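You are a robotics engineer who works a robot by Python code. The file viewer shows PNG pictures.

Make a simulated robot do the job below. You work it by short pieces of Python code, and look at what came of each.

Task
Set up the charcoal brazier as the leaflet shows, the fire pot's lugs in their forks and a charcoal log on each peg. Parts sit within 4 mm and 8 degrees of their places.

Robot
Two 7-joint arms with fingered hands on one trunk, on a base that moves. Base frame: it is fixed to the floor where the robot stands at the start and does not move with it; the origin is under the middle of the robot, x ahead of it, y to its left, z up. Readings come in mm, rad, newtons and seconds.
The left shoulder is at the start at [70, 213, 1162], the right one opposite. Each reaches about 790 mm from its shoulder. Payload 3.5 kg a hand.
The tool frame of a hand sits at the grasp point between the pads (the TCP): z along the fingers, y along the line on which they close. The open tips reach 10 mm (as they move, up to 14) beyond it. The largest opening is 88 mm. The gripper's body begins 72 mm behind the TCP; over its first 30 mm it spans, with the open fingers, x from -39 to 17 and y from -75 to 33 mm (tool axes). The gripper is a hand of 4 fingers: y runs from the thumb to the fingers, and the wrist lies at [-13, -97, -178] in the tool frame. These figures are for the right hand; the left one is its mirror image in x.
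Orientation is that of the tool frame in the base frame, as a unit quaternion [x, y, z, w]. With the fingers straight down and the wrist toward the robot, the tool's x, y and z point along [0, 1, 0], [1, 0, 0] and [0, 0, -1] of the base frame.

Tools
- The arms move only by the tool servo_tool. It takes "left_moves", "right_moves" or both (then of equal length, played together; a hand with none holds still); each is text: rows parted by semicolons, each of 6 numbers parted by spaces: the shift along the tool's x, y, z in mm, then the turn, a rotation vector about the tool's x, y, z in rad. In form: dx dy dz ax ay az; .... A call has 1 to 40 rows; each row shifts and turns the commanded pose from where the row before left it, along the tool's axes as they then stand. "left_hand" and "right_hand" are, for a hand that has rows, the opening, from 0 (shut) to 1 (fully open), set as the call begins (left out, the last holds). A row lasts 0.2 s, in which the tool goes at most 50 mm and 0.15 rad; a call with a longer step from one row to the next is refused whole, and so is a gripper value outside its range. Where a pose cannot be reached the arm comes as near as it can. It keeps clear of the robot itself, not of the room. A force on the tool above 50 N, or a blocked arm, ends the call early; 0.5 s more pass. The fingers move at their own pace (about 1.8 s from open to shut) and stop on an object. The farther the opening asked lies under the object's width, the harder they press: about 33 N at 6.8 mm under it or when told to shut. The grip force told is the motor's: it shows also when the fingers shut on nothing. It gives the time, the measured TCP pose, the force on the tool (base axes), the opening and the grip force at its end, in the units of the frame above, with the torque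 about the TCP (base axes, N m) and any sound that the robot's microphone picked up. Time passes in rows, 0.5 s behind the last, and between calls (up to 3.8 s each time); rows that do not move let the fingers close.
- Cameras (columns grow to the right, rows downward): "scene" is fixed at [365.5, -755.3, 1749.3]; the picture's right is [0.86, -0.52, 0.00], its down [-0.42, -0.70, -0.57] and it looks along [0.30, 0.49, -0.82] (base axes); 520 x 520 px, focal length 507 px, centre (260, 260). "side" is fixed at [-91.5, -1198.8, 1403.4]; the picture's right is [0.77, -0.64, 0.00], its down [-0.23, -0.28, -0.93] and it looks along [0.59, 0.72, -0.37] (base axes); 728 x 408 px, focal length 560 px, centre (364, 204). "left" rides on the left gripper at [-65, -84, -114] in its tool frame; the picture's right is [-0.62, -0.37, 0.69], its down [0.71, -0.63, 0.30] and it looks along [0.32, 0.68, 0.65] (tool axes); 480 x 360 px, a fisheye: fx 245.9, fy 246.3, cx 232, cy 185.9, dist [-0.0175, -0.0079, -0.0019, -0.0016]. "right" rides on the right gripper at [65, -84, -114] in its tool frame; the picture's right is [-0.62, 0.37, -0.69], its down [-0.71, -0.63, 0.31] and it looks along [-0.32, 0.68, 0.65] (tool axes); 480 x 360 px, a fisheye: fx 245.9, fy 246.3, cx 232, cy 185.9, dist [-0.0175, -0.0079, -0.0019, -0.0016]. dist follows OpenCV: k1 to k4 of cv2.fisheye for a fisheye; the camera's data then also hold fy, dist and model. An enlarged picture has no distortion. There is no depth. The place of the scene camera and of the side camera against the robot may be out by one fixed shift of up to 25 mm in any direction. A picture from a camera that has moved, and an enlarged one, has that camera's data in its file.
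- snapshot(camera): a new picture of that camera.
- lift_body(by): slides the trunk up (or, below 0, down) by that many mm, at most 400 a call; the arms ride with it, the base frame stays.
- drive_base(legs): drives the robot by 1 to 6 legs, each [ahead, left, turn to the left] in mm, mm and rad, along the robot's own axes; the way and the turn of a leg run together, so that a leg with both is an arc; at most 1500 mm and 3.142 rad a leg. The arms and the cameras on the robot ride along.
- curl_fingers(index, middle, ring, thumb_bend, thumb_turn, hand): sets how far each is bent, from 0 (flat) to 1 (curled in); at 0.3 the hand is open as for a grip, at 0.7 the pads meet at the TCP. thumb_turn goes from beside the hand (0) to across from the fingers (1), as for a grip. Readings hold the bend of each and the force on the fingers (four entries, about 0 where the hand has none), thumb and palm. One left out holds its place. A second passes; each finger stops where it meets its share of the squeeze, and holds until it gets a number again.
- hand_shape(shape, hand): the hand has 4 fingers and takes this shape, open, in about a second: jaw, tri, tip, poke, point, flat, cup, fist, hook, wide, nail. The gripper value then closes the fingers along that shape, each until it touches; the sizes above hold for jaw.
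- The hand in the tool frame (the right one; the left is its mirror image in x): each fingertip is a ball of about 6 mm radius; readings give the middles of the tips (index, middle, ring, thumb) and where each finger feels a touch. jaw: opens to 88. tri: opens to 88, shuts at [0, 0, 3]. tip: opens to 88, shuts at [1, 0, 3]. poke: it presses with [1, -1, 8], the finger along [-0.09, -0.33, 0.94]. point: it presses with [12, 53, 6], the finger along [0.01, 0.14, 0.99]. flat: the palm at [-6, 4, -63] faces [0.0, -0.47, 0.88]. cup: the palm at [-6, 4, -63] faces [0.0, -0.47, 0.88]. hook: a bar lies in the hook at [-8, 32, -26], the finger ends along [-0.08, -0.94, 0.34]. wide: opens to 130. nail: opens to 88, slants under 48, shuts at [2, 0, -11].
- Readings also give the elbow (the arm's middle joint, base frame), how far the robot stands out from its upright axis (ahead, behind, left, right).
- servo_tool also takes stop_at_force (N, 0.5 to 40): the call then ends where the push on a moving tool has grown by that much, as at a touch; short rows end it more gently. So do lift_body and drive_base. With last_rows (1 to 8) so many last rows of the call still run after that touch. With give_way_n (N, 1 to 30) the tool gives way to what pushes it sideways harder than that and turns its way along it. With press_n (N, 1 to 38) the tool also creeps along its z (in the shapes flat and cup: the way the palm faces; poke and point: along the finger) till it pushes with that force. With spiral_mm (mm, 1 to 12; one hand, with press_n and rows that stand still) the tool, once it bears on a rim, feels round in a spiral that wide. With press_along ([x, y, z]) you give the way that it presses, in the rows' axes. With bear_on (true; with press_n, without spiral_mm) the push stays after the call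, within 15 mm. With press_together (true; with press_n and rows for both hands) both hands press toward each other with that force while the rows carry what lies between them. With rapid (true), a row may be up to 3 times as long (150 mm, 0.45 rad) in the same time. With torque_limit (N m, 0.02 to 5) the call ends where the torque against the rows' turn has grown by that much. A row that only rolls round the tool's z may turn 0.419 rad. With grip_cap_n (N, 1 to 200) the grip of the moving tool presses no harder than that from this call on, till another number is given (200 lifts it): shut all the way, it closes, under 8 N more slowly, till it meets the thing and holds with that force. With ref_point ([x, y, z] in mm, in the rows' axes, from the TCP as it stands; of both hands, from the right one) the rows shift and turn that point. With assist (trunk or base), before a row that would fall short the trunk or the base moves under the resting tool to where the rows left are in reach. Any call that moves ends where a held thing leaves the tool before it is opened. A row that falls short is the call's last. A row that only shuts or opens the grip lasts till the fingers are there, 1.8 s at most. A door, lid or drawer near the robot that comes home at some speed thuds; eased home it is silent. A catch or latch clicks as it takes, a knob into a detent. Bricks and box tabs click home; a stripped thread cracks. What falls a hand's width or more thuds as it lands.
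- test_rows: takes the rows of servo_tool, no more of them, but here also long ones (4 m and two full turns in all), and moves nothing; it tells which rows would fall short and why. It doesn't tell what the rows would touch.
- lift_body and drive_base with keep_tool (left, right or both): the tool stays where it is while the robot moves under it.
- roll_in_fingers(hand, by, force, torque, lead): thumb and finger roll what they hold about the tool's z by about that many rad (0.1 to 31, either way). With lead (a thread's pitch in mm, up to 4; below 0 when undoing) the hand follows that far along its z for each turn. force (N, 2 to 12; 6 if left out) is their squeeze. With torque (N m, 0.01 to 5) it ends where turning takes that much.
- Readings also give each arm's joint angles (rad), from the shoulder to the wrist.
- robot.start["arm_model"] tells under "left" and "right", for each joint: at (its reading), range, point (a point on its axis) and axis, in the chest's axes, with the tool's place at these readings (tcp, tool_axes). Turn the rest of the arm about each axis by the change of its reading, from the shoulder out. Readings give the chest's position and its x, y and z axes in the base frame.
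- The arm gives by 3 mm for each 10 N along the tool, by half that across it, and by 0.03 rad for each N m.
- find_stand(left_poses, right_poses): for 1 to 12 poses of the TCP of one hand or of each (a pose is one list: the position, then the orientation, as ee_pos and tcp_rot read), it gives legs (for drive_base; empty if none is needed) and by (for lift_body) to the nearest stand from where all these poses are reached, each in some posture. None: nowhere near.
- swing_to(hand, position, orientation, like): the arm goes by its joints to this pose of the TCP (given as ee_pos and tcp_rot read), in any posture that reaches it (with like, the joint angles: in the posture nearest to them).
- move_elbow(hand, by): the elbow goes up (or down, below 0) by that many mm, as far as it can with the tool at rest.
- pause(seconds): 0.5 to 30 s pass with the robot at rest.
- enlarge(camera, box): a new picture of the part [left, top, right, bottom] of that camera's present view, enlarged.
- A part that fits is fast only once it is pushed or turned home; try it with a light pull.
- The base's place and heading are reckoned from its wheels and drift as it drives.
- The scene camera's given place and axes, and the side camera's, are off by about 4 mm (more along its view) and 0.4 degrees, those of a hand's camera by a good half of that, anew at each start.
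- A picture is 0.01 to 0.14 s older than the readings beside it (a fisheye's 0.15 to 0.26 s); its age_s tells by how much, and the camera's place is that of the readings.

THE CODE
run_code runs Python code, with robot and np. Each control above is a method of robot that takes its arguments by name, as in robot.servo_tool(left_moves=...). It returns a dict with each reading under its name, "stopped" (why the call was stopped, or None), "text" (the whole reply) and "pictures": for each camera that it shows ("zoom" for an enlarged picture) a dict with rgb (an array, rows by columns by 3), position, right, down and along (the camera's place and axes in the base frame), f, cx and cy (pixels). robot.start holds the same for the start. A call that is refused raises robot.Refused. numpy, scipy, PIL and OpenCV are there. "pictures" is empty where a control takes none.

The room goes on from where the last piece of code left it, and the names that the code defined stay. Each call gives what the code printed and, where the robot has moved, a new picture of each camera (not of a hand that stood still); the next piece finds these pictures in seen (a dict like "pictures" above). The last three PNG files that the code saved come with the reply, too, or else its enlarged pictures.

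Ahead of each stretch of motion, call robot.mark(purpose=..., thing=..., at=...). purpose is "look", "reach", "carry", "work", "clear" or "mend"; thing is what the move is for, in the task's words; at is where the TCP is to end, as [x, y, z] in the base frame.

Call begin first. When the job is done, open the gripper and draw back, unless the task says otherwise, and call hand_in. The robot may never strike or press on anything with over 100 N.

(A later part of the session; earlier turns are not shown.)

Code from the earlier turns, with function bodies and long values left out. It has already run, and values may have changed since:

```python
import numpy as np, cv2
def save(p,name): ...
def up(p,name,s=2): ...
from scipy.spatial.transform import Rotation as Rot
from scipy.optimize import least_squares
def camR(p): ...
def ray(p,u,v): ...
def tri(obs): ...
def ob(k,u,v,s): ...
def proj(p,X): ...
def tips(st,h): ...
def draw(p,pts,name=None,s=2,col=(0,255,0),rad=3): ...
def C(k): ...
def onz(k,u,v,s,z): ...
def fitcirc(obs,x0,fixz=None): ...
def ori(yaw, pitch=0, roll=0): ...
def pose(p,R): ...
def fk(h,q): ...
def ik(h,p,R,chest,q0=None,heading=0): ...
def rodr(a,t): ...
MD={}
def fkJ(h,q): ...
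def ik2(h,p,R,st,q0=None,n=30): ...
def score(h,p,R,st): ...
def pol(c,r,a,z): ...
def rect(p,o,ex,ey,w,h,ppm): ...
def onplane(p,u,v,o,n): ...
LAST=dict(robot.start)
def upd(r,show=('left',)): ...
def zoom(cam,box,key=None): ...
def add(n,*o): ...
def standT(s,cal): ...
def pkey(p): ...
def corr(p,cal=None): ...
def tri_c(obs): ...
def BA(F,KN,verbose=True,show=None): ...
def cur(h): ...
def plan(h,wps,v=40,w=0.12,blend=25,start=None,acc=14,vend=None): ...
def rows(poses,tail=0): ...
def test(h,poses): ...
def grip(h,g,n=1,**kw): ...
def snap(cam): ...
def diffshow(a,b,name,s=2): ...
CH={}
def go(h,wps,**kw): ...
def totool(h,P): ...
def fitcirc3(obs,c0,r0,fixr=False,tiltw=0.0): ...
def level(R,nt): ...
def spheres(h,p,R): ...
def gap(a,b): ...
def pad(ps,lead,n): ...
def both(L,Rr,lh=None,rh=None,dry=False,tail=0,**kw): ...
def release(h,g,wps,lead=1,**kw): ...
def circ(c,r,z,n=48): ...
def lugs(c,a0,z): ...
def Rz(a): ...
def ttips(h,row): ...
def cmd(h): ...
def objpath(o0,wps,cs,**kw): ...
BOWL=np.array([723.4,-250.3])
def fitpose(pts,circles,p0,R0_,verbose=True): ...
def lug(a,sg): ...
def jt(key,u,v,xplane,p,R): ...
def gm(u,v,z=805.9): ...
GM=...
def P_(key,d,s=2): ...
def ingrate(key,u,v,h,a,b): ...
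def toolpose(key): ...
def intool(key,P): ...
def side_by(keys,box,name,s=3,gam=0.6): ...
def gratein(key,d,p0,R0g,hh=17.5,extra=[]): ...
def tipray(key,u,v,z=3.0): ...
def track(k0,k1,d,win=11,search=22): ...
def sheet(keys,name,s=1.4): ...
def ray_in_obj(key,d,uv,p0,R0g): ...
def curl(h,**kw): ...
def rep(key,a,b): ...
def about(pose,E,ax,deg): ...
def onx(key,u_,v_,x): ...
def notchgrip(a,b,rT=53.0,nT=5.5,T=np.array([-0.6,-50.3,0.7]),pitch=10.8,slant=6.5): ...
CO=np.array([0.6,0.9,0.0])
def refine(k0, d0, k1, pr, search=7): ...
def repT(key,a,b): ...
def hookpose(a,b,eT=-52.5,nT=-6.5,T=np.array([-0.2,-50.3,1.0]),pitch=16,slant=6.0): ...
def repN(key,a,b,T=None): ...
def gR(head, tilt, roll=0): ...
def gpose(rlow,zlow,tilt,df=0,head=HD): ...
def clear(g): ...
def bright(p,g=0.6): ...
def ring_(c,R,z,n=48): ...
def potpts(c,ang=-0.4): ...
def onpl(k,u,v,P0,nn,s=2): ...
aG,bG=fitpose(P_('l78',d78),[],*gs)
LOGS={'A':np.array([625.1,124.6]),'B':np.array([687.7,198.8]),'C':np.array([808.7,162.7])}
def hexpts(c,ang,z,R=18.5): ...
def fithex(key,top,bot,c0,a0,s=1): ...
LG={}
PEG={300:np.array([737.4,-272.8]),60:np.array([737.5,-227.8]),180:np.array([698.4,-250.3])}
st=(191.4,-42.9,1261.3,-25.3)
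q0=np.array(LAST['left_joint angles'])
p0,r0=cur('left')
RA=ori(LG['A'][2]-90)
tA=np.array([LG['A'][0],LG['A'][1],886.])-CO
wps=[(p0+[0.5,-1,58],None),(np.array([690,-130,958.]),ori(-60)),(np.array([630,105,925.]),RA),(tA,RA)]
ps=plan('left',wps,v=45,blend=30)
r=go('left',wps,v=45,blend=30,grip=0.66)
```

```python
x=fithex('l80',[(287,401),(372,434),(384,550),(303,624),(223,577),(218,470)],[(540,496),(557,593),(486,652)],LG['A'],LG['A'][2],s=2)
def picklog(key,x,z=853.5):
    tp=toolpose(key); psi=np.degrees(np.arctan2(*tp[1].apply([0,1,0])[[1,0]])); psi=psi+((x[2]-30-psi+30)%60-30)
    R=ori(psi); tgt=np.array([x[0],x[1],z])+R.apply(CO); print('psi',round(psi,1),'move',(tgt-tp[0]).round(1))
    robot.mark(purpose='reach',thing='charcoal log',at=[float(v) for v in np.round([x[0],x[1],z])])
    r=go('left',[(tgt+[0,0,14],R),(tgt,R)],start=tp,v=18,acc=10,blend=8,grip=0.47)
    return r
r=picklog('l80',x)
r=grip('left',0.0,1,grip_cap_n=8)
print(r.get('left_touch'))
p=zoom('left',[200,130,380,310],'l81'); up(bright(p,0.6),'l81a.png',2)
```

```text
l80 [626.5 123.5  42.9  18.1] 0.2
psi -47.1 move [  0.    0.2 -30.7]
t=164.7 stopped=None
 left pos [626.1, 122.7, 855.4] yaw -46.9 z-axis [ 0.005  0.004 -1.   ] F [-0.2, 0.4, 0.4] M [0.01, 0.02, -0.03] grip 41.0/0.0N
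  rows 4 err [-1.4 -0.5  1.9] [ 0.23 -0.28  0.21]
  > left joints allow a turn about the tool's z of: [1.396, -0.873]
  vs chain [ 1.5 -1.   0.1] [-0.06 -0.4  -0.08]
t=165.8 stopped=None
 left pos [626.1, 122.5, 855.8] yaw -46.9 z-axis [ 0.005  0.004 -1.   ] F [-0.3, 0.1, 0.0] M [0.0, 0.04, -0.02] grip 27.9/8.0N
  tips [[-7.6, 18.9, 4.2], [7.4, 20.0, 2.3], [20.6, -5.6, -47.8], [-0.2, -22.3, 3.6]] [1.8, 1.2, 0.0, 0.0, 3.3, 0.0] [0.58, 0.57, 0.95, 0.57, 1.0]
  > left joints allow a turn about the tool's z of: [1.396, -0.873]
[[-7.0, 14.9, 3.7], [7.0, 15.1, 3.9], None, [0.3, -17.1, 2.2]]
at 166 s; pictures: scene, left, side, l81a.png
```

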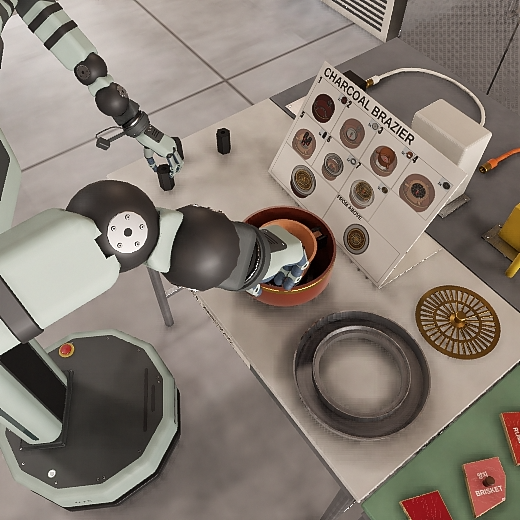

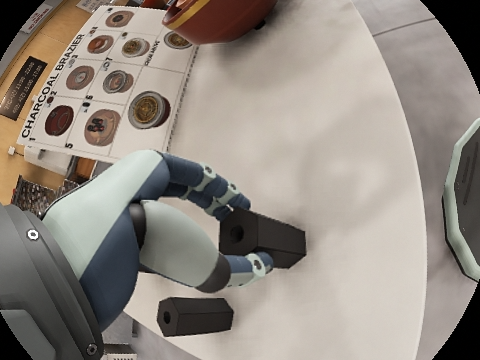

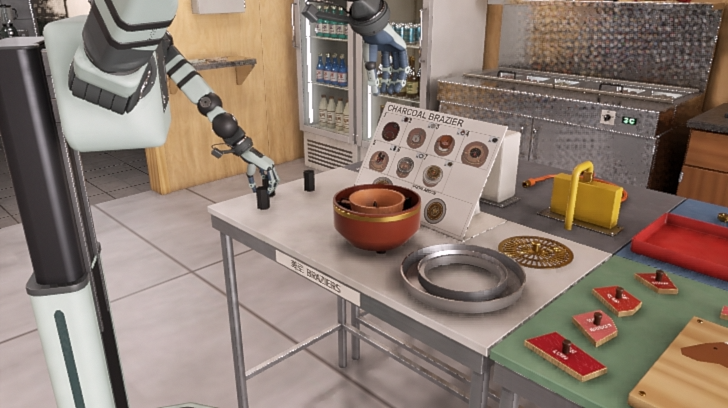

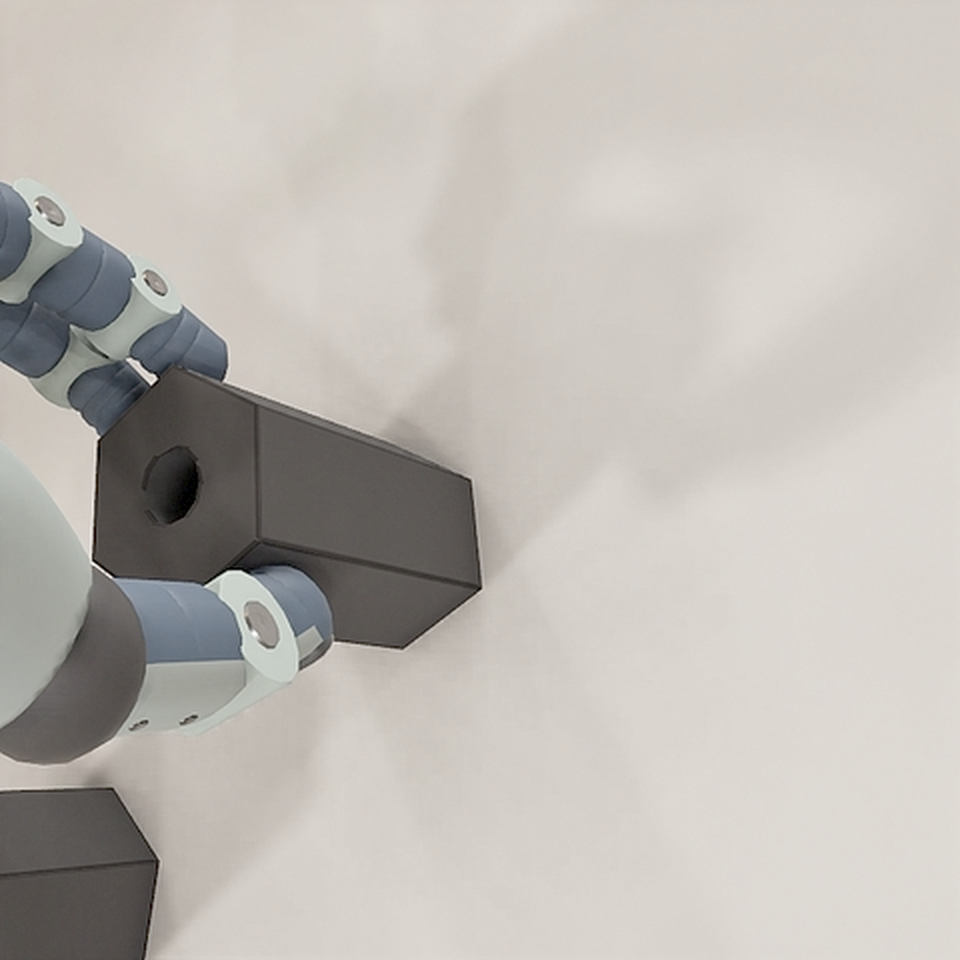

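```python
def HV(k,z): return np.array([18.15*np.cos(np.radians(60*k)),18.15*np.sin(np.radians(60*k)),z])
def fitlog(key,top,bot,p0,R0_,s=2):
    pts=[]
    for z,L in ((59.8,top),(0,bot)):
        pr=proj(C(key),[p0+R0_.apply(HV(k,z)) for k in range(6)])*s
        for u,v in L:
            k=int(np.argmin(np.linalg.norm(pr-[u,v],axis=1))); pts.append((HV(k,z),key,u,v,s))
    c,R=fitpose(pts,[],p0,R0_); ax=R.apply([0,0,1]); xx=R.apply([1,0,0])
    print(' foot',c.round(1),'lean (deg) x %.1f y %.1f'%tuple(np.degrees(ax[:2])),'corner at %.1f'%(np.degrees(np.arctan2(xx[1],xx[0]))),'| in tool: foot',(intool(key,c)+CO).round(1),'top',(intool(key,c+ax*59.8)+CO).round(1))
    return c,R
Zr=lambda d: Rot.from_euler('z',d,degrees=True)
topA=[(178,365),(256,404),(258,540),(93,561),(98,440)]; botA=[(471,479),(482,587),(402,649)]
cA,RA_=fitlog('l81',topA,botA,np.array([x[0],x[1],800.]),Zr(x[2]))
tp=toolpose('l81')
def carrylog(c,R,tp,peg,ang,via):
    R1=Zr(ang); mid=lambda f: Rot.from_rotvec((R1*R.inv()).as_rotvec()*f)*R
    wps=[(c+[0,0,30],R)]+[(np.array(v[:3],float),mid(v[3])) for v in via]+[(np.array([peg[0],peg[1],924.]),R1)]
    kw=dict(v=42,w=0.11,blend=45,acc=12)
    gs=plan('left',wps,start=(c,R),**kw); ps=objpath((c,R),wps,[tp],**kw)[0]
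    print('clear',[round(float(np.hypot(max(np.hypot(*(g[0][:2]-BOWL))-105-18.3,0),max(g[0][2]-915.6,0)))) for g in gs])
    print('logs',{n:round(min(np.hypot(max(np.hypot(*(g[0][:2]-LG[n][:2]))-36.6,0),max(g[0][2]-860,0)) for g in gs)) for n in LG})
    test('left',ps); return ps,wps
ps,wps=carrylog(cA,RA_,tp,PEG[300],60,[(655,20,905,0.3),(695,-120,940,0.7)])
```

```text
pose [625.4 124.7 800. ] rot vs nominal (deg) [-0.1 -0.3 -2.6] res [-0.7 -0.1  0.2  0.1  0.2  0.  -0.  -0.2  0.1  0.1 -0.   0.2 -0.1  0.2  0.2 -0.2]
 foot [625.4 124.7 800. ] lean (deg) x -0.3 y 0.1 corner at 40.3 | in tool: foot [ 0.7 -1.7 54.5] top [ 0.9 -1.8 -5.3]
clear [264, 263, 258, 240, 208, 174, 137, 98, 60, 28, 21, 17, 14, 12, 10, 9, 8]
logs {'A': 0, 'B': 60, 'C': 150}
16 rows: every row is in reach
left fingertips at the last pose, as now bent (base frame): [[754.0, -289.0, 972.0], [761.0, -277.0, 973.0], [745.0, -253.0, 1023.0], [720.0, -264.0, 973.0]]
at 166 s; pictures: scene, side
```

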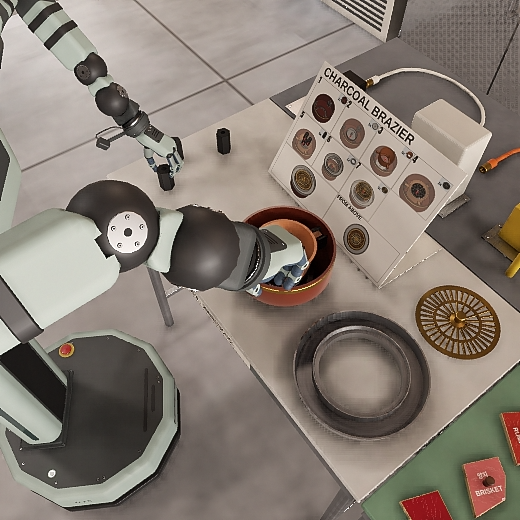

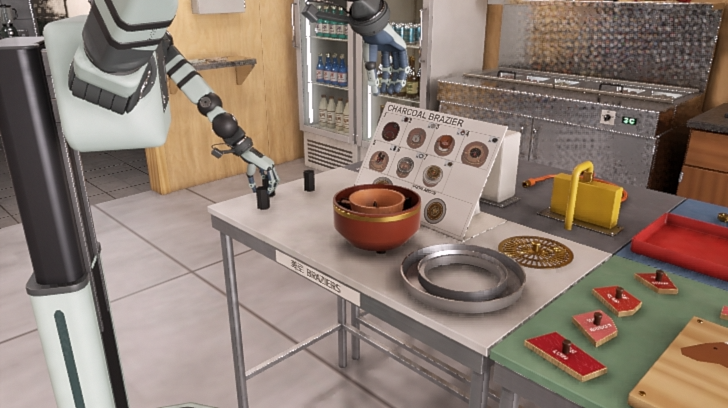

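```python
robot.mark(purpose='carry',thing='charcoal log',at=[float(v) for v in (ps[-1][0]-CO).round()])
def run(ps,h='left',**kw):
    r=upd(robot.servo_tool(**{h+'_moves':rows(ps,kw.pop('tail',0))},**kw),(h,)); CH.pop(h,None)
    print('  rows',len(ps)-1,r[h+'_fingertips'],r[h+'_finger forces'],r.get(h+'_touch'),r[h+'_joint angles'])
    for l in r['text'].split('\n'):
        if not any(l.startswith(x) for x in ('left','right','clock','trunk','robot x','stands out','chest','at ')): print('  >',l)
    return r
r=run(ps,grip_cap_n=12)
p=zoom('left',[200,130,380,310],'l82'); up(bright(p,0.55),'l82a.png',2)
p=zoom('left',[285,205,355,275],'l82z'); draw(bright(C('l82z'),0.5),[aG+bG.apply(GM[n]) for n in GM],'l82z.png',2)
```

```text
t=169.5 stopped=None
 left pos [740.1, -275.7, 975.3] yaw -27.2 z-axis [-0.005  0.004 -1.   ] F [0.9, -0.1, -1.2] M [0.0, -0.01, 0.0] grip 28.2/12.1N
  rows 16 [[-6.8, 18.9, 3.1], [8.2, 19.3, 3.2], [21.3, -4.2, -54.5], [-0.1, -19.8, 2.6]] [6.0, 4.6, 0.0, 0.0, 10.7, 0.0] [[-6.7, 16.8, 3.1], [8.0, 16.0, 3.0], None, [-0.1, -16.2, 2.4]] [1.497, 0.213, 1.543, 1.302, 1.145, 0.604, -0.641]
at 170 s; pictures: scene, left, side, l82a.png, l82z.png
```

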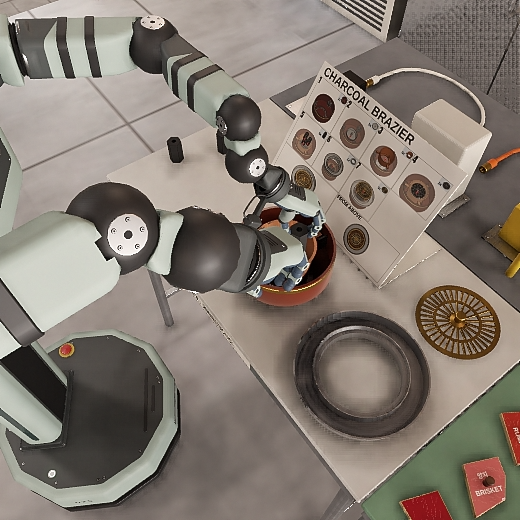

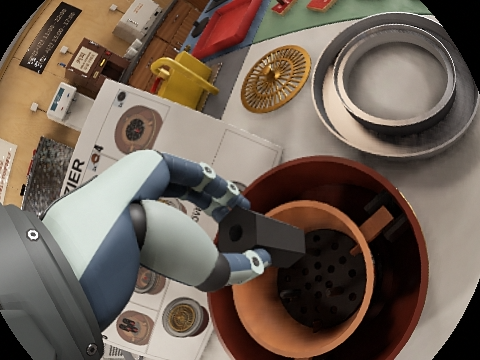

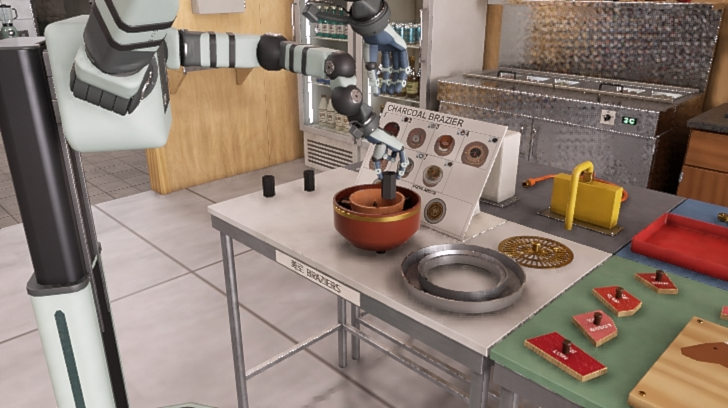

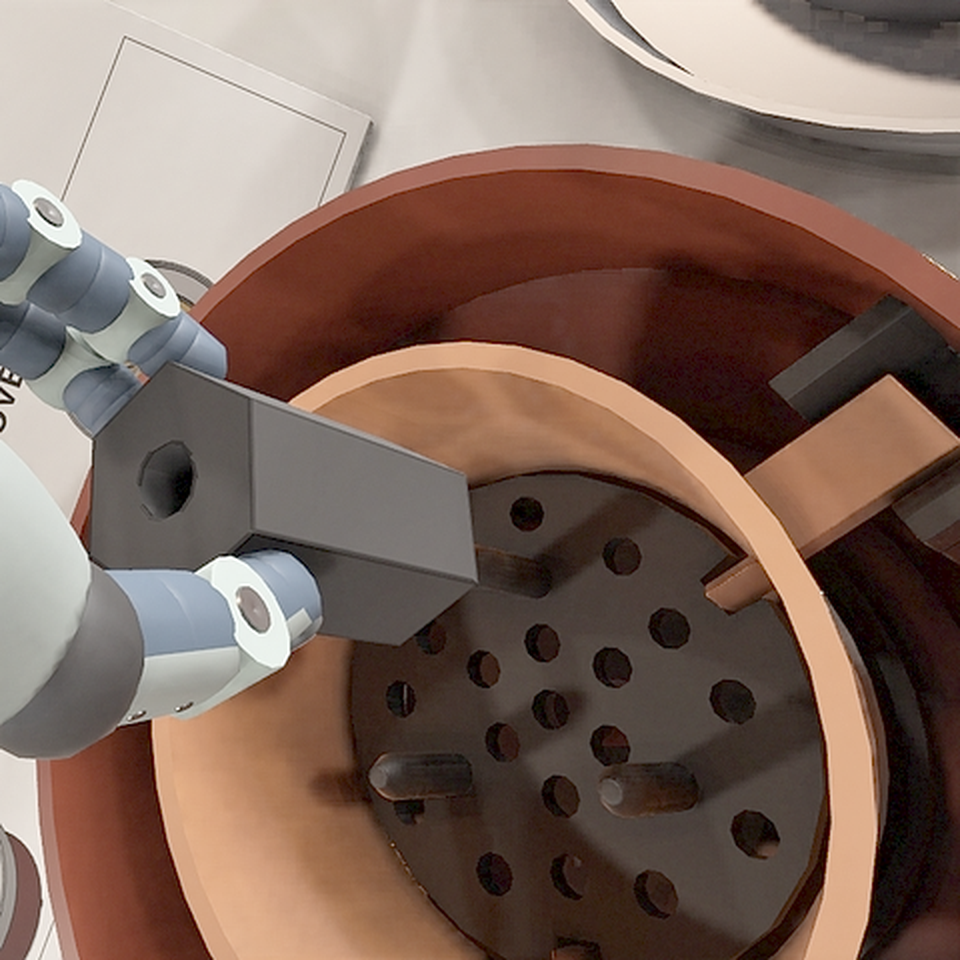

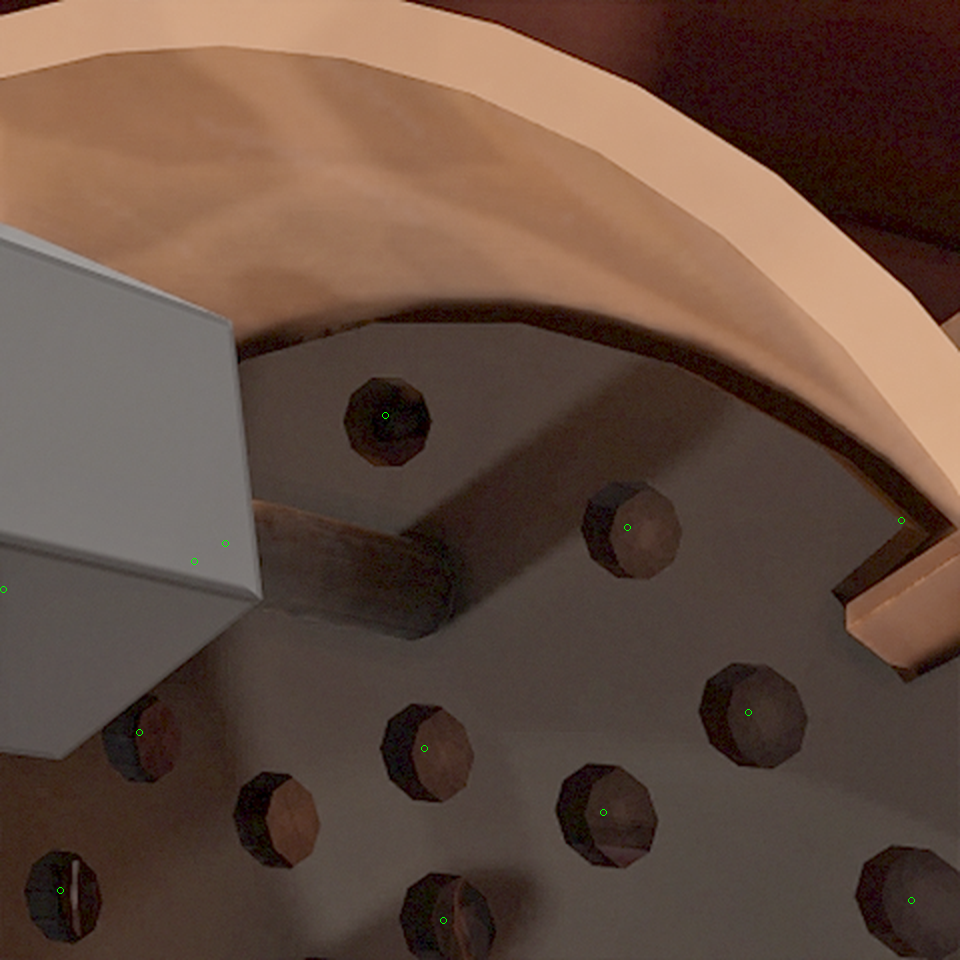

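```python
def fitgrate(key,uv,s=2):
    pr={n:proj(C(key),aG+bG.apply(GM[n]))[0]*s for n in GM if n[0] in 'chni'}; d=[]
    for u,v in uv:
        n=min(pr,key=lambda n:np.linalg.norm(pr[n]-[u,v])); d.append(onz(key,u,v,s,aG[2])-(aG+bG.apply(GM[n])))
    d=np.array(d); print('grate shift',d.mean(0).round(2),'sd',d.std(0).round(2)); return d.mean(0)
sh=fitgrate('l82z',[(388,422),(632,530),(753,716),(427,752),(607,816),(277,820),(64,897),(448,921)])
c1,R1=fitlog('l82',[(172,361),(250,399),(252,531),(90,556),(93,435)],[(467,475),(477,582),(400,645)],*wps[-1])
def lowerlog(key,c,R,peg,ang,zend=865.3):
    tp=toolpose(key); Rn=Zr(ang); print('correction',(np.array(peg)-c[:2]).round(1))
    wps=[(np.array([peg[0],peg[1],904.]),Rn),(np.array([peg[0],peg[1],zend]),Rn)]
    ps=objpath((c,R),wps,[tp],v=10,w=0.04,blend=6,acc=5,vend=2)[0]
    return ps
ps=lowerlog('l82',c1,R1,PEG[300]+sh[:2],60); test('left',ps); print(np.array([p_ for p_,_ in ps]).round(1))
```

```text
grate shift [-2.16  0.14  0.04] sd [4.66 0.17 0.05]
pose [ 738.4 -273.8  921.4] rot vs nominal (deg) [0.3 0.5 0.6] res [-0.6 -0.1  0.1 -0.1  0.1  0.1 -0.1 -0.2  0.3  0.2 -0.1  0.2  0.1  0.2  0.  -0.3]
 foot [ 738.4 -273.8  921.4] lean (deg) x 0.5 y -0.3 corner at 60.6 | in tool: foot [ 0.9 -0.8 54.5] top [ 1.2 -0.4 -5.3]
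correction [-3.1  1.1]
9 rows: every row is in reach
left fingertips at the last pose, as now bent (base frame): [[750.0, -288.0, 917.0], [758.0, -275.0, 917.0], [742.0, -252.0, 975.0], [719.0, -263.0, 918.0]]
[[ 739.8 -275.2  975.9]
 [ 739.2 -274.9  972.9]
 [ 737.6 -274.3  965.2]
 [ 736.2 -273.8  955.6]
 [ 736.2 -273.8  945.8]
 [ 736.2 -273.8  936.8]
 [ 736.2 -273.8  929.7]
 [ 736.2 -273.8  924.5]
 [ 736.2 -273.8  921.2]
 [ 736.2 -273.8  919.8]]
at 170 s; pictures: scene, side
```

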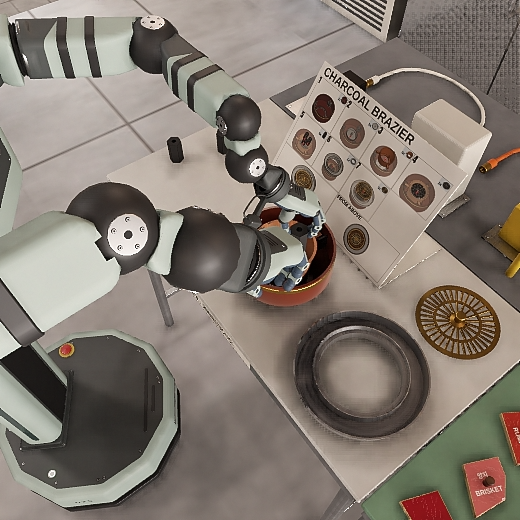

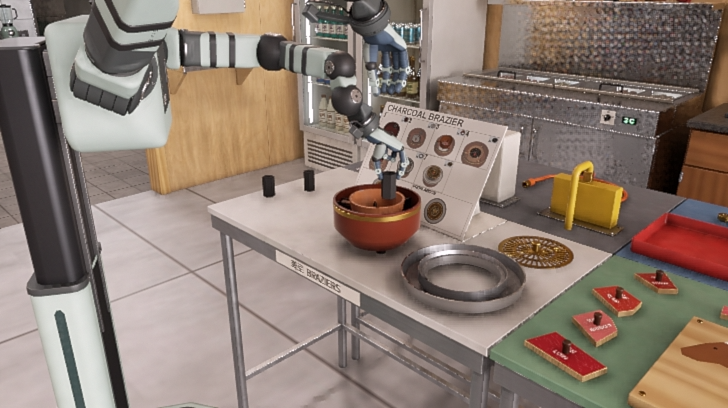

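```python
def fitgrate(key,uv,s=2):
    pr={n:proj(C(key),aG+bG.apply(GM[n]))[0]*s for n in GM if n[0] in 'chni'}; d=[]
    for u,v in uv:
        n=min(pr,key=lambda n:np.linalg.norm(pr[n]-[u,v])); d.append(onz(key,u,v,s,aG[2])-(aG+bG.apply(GM[n])))
    d=np.array(d); m=np.median(d,0); print('grate shift',m.round(2),'dev',np.linalg.norm(d-m,axis=1).round(1)); return m
sh=fitgrate('l82z',[(388,422),(632,530),(753,716),(427,752),(607,816),(64,897),(448,921)])
ps=lowerlog('l82',c1,R1,PEG[300]+sh[:2],60)
robot.mark(purpose='carry',thing='charcoal log',at=[float(v) for v in (ps[-1][0]-CO).round()])
r=run(ps,stop_at_force=5)
p=zoom('left',[200,130,380,310],'l83'); up(bright(p,0.5),'l83a.png',2)
print(toolpose('l83')[0],ps[-1][0])
```

```text
grate shift [-0.39  0.1   0.04] dev [0.3 0.1 0.1 0.1 0.1 0.3 0.3]
correction [-1.4  1.1]
t=172.9 stopped=None
 left pos [737.8, -273.0, 920.5] yaw -27.8 z-axis [ 0.002  0.004 -1.   ] F [0.0, 0.6, -0.7] M [0.04, 0.02, 0.0] grip 27.3/12.3N
  rows 9 [[-6.8, 18.9, 3.1], [8.2, 19.3, 3.2], [21.3, -4.2, -54.5], [-0.1, -19.8, 2.6]] [6.2, 4.5, 0.1, 0.0, 10.5, 0.1] [[-7.0, 15.1, 3.0], [7.8, 16.1, 2.6], None, [0.2, -16.5, 2.3]] [1.415, 0.213, 1.443, 1.274, 0.972, 0.634, -0.705]
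[ 737.84502892 -272.64687716  920.44743376] [ 737.94433152 -273.85375466  919.82072086]
at 173 s; pictures: scene, left, side, l83a.png
```

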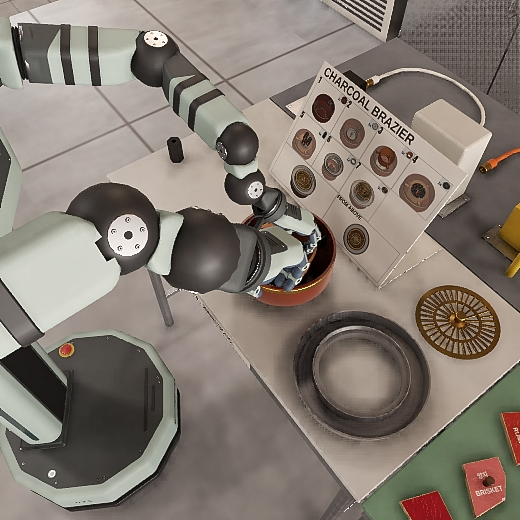

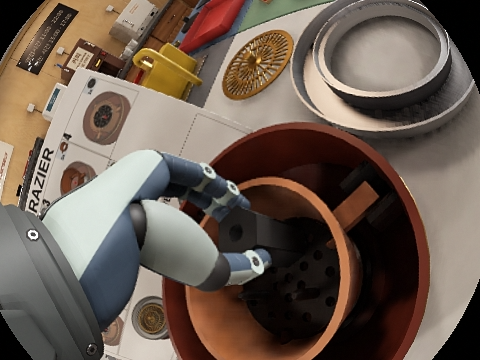

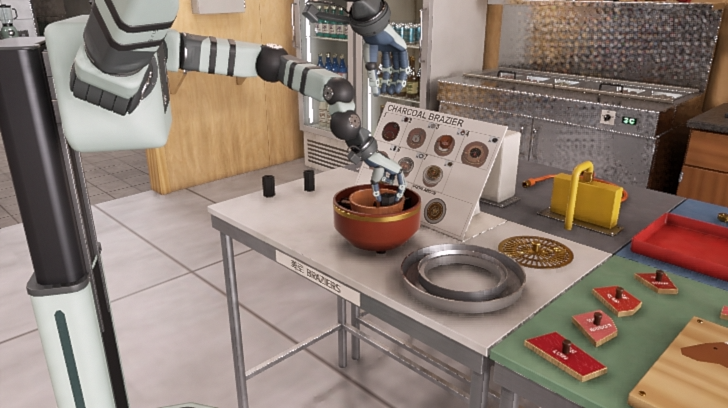

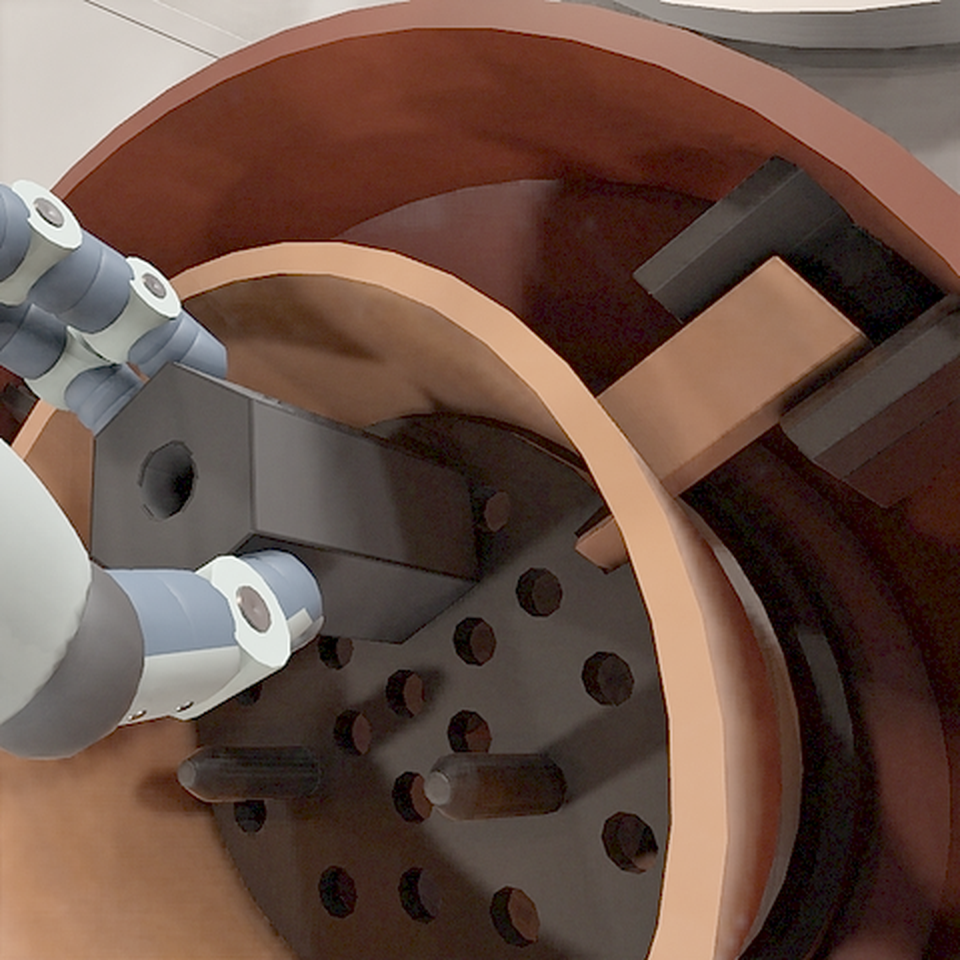

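```python
def tolog(n,psi):
    tp=cur('left'); p0,r0=tp; R=ori(psi); t=np.array([LG[n][0],LG[n][1],887.])
    mid=lambda f: Rot.from_rotvec((R*r0.inv()).as_rotvec()*f)*r0
    d=t-p0; d[2]=0; u=d/np.linalg.norm(d); L=np.linalg.norm(d)
    wps=[(p0+[0,0,42],None),(np.r_[(p0+u*130)[:2],960],mid(0.3)),(np.r_[(t-u*22)[:2],918],R),(t,R)]
    return wps
wps=tolog('B',LG['B'][2]-90); ps=plan('left',wps,v=45,blend=30); test('left',ps); print(np.array([p_ for p_,_ in ps]).round())
robot.mark(purpose='clear',thing='charcoal log',at=[float(v) for v in wps[-1][0].round()])
```

```text
16 rows: every row is in reach
left fingertips at the last pose, as now bent (base frame): [[692.0, 178.0, 883.0], [705.0, 185.0, 883.0], [705.0, 212.0, 941.0], [679.0, 216.0, 884.0]]
[[ 738. -273.  920.]
 [ 738. -273.  928.]
 [ 738. -271.  950.]
 [ 734. -241.  962.]
 [ 730. -198.  961.]
 [ 725. -154.  960.]
 [ 720. -110.  956.]
 [ 716.  -67.  950.]
 [ 711.  -23.  944.]
 [ 707.   20.  938.]
 [ 702.   64.  933.]
 [ 697.  107.  927.]
 [ 693.  144.  922.]
 [ 690.  172.  915.]
 [ 689.  187.  901.]
 [ 688.  195.  891.]
 [ 688.  198.  887.]]
at 173 s; pictures: scene, side
```

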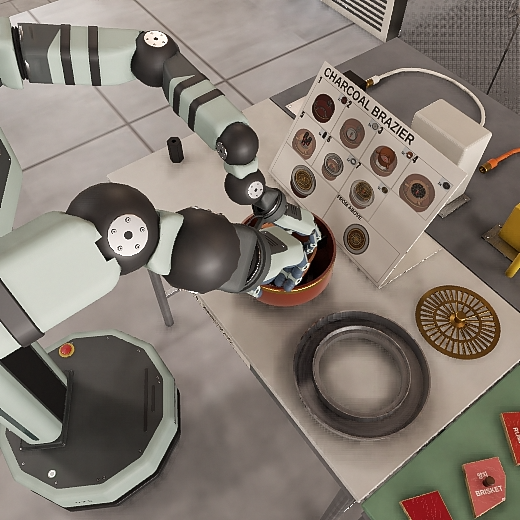

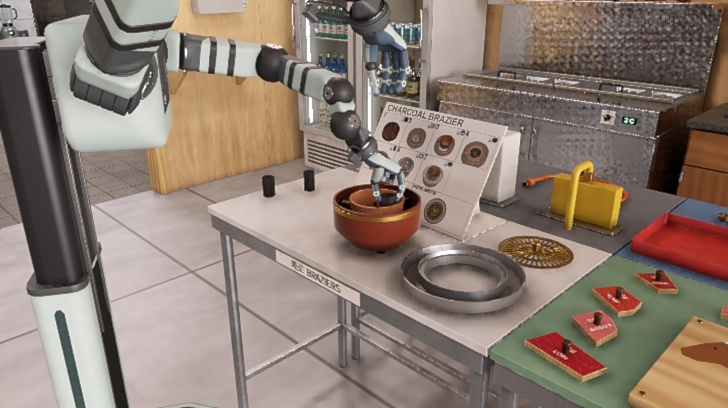

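```python
def nextlog(n,psi):
    p0,r0=cur('left'); up_=(p0+[0,0,22],r0)
    robot.mark(purpose='clear',thing='charcoal log',at=[float(v) for v in up_[0].round()])
    ps=plan('left',[up_],v=14,acc=12); ps=[ps[0]]*2+ps
    r=run(ps,left_hand=0.46)
    assert r['stopped'] is None and max(r['left_finger forces'])<1 and abs(r['left_ft_force'][2])<2.5
    R=ori(psi); t=np.array([LG[n][0],LG[n][1],887.]); p0,r0=cur('left')
    mid=lambda f: Rot.from_rotvec((R*r0.inv()).as_rotvec()*f)*r0
    d=t-p0; d[2]=0; u=d/np.linalg.norm(d)
    wps=[(np.r_[(p0+u*18)[:2],958],r0),(np.r_[(p0+u*130)[:2],958],mid(0.3)),(np.r_[(t-u*22)[:2],916],R),(t,R)]
    robot.mark(purpose='reach',thing='charcoal log',at=[float(v) for v in t.round()])
    return run(plan('left',wps,v=45,blend=30),left_hand=0.55)
r=nextlog('B',LG['B'][2]-90)
p=zoom('left',[200,130,380,310],'l84'); draw(bright(C('l84'),0.6),np.r_[hexpts(LG['B'],LG['B'][2],859.8,18.3),hexpts(LG['B'],LG['B'][2],800,18.3)],'l84o.png',2)
```

```text
t=175.2 stopped=None
 left pos [738.1, -272.4, 941.8] yaw -27.8 z-axis [ 0.002  0.004 -1.   ] F [0.1, 0.6, -1.0] M [-0.01, -0.01, 0.02] grip 40.3/0.0N
  rows 5 [[-7.2, 25.6, 2.8], [6.9, 26.2, 3.3], [21.2, -5.7, -47.0], [-0.2, -27.3, 1.2]] [0.0, 0.0, 0.0, 0.0, 0.0, 0.1] None [1.438, 0.223, 1.497, 1.302, 1.044, 0.639, -0.686]
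t=179.4 stopped=None
 left pos [688.3, 198.0, 886.6] yaw -61.3 z-axis [-0.001 -0.004 -1.   ] F [0.0, 0.2, 0.4] M [0.0, 0.0, -0.01] grip 47.0/0.1N
  rows 16 [[-7.2, 29.8, 3.0], [7.6, 29.7, 2.9], [21.2, -5.7, -47.0], [-0.3, -30.7, 2.1]] [0.0, 0.1, 0.0, 0.0, 0.0, 0.0] None [1.337, 1.7, 1.196, 1.831, 0.414, -0.218, -2.08]
at 179 s; pictures: scene, left, side, l84o.png
```

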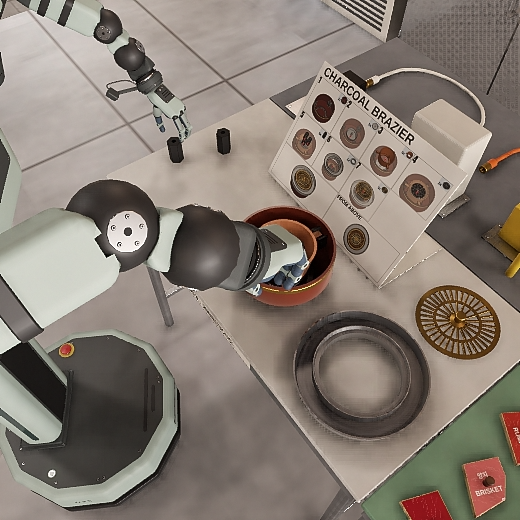

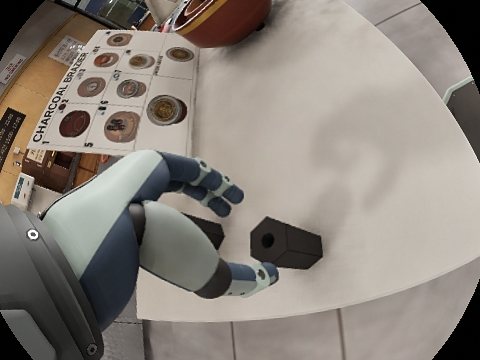

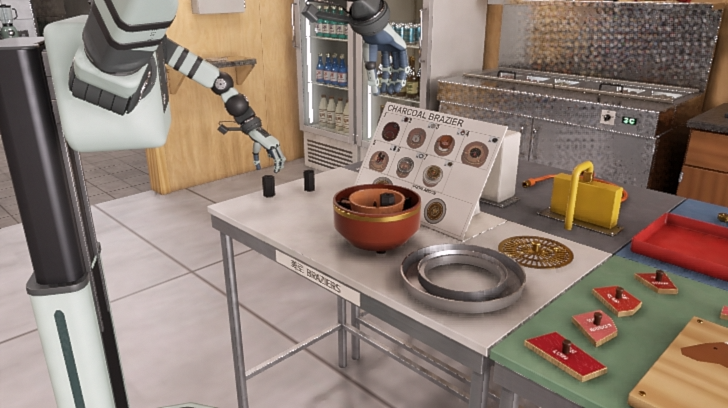

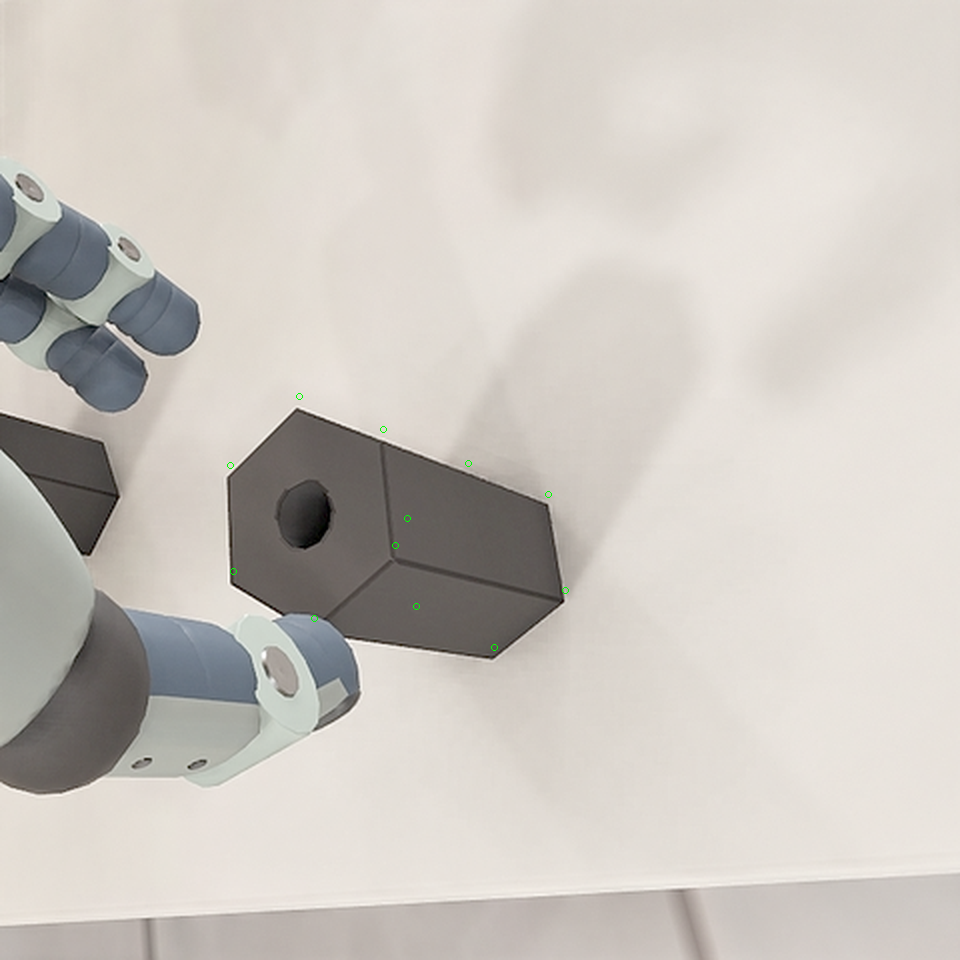

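```python
x=fithex('l84',[(297,408),(382,442),(394,559),(230,582),(227,478)],[(548,505),(564,600),(494,659)],LG['B'],LG['B'][2],s=2)
r=picklog('l84',x)
r=grip('left',0.0,1,grip_cap_n=12)
print(r.get('left_touch'))
p=zoom('left',[200,130,380,310],'l85'); up(bright(p,0.6),'l85a.png',2)
```

```text
l84 [688.3 200.1  28.8  18.4] 0.3
psi -61.2 move [  0.5   0.9 -33.9]
t=180.8 stopped=None
 left pos [688.8, 197.3, 852.4] yaw -61.2 z-axis [ 0.001  0.002 -1.   ] F [0.2, 0.5, 0.6] M [0.01, -0.01, -0.02] grip 40.9/0.1N
  rows 5 err [-0.5 -2.3 -1.1] [ 0.14 -0.08  0.02]
  > left joints allow a turn about the tool's z of: [0.873, -1.396]
  vs chain [ 0.  -1.6 -0.3] [ 0.05 -0.15  0.12]
t=181.9 stopped=None
 left pos [688.8, 197.6, 852.6] yaw -61.2 z-axis [ 0.001  0.002 -1.   ] F [-1.0, 0.9, -0.7] M [0.02, 0.0, 0.03] grip 26.4/11.6N
  tips [[-7.1, 19.3, 4.1], [7.9, 20.2, 3.0], [21.3, -6.7, -48.3], [0.6, -20.9, 3.0]] [4.0, 3.2, 0.1, 0.1, 7.3, 0.0] [0.58, 0.58, 0.96, 0.58, 1.0]
  > left joints allow a turn about the tool's z of: [0.873, -1.396]
[[-6.9, 14.5, 4.3], [6.8, 15.0, 2.1], None, [0.1, -17.1, 2.7]]
at 182 s; pictures: scene, left, side, l85a.png
```

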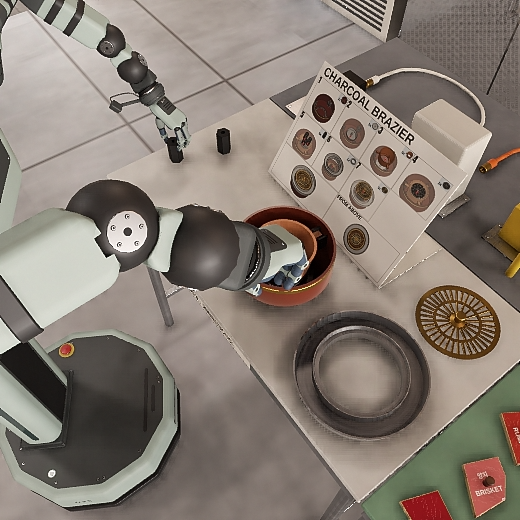

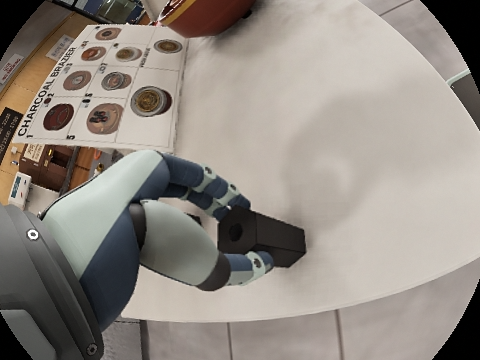

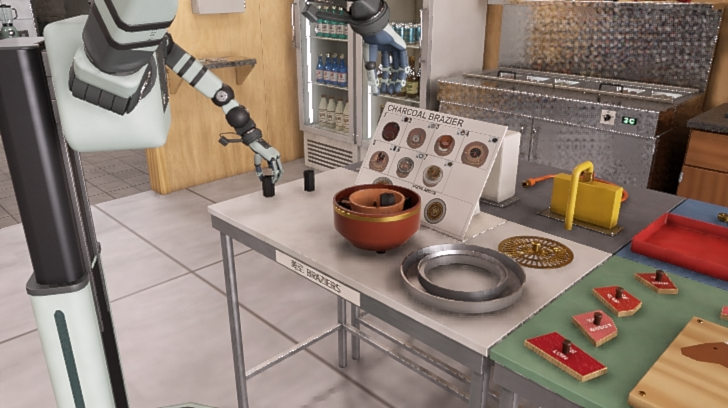

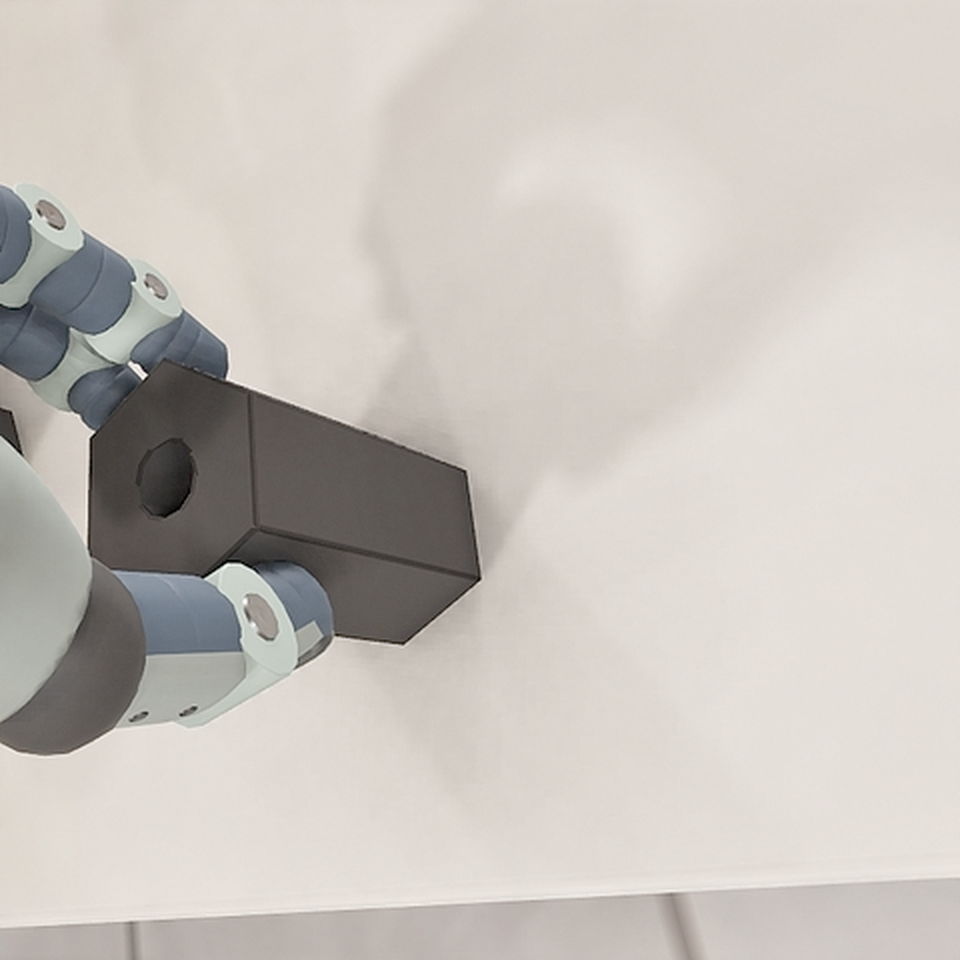

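```python
cB,RB_=fitlog('l85',[(166,359),(250,391),(256,527),(89,553),(90,437)],[(467,471),(481,579),(403,645)],np.array([x[0],x[1],800.]),Zr(x[2]))
LGall=dict(LG); LG.pop('A')
ps,wps=carrylog(cB,RB_,toolpose('l85'),PEG[180],0,[(692,50,900,0.35),(696,-120,942,0.75)])
t=robot.test_rows(left_moves=rows(ps))['text']; assert 'every row is in reach' in t
robot.mark(purpose='carry',thing='charcoal log',at=[float(v) for v in (ps[-1][0]-CO).round()])
r=run(ps)
p=zoom('left',[200,130,380,310],'l86'); up(bright(p,0.55),'l86a.png',2)
p=zoom('left',[265,185,355,275],'l86z'); draw(bright(C('l86z'),0.5),[aG+bG.apply(GM[n]) for n in GM],'l86z.png',2)
```

```text
pose [687.3 200.8 800.3] rot vs nominal (deg) [ 0.2 -0.  -0.6] res [-0.1 -0.3  0.   0.1 -0.  -0.1 -0.1  0.4  0.2 -0.1 -0.   0.2 -0.1  0.1  0.1 -0.3]
 foot [687.3 200.8 800.3] lean (deg) x -0.0 y -0.2 corner at 28.2 | in tool: foot [-0.1 -1.6 52.8] top [ 0.  -1.4 -7. ]
clear [329, 328, 322, 302, 268, 231, 195, 157, 118, 80, 45, 23, 20, 16, 13, 10, 9, 8]
logs {'B': 0, 'C': 85}
17 rows: every row is in reach
left fingertips at the last pose, as now bent (base frame): [[691.0, -272.0, 971.0], [705.0, -273.0, 972.0], [719.0, -247.0, 1023.0], [698.0, -232.0, 972.0]]
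t=186.3 stopped=None
 left pos [698.1, -253.5, 974.7] yaw -89.3 z-axis [-0.006 -0.    -1.   ] F [-0.1, 0.6, -0.7] M [-0.01, 0.01, 0.01] grip 25.7/11.9N
  rows 17 [[-7.1, 19.3, 4.1], [6.9, 20.3, 3.4], [21.2, -3.4, -55.1], [-1.8, -20.9, 2.8]] [6.5, 5.2, 0.0, 0.0, 11.6, 0.0] [[-7.1, 15.4, 4.1], [6.7, 13.7, 3.2], None, [-2.2, -16.9, 3.3]] [1.518, 0.468, 1.468, 1.429, 0.798, -0.073, -1.712]
at 186 s; pictures: scene, left, side, l86a.png, l86z.png
```

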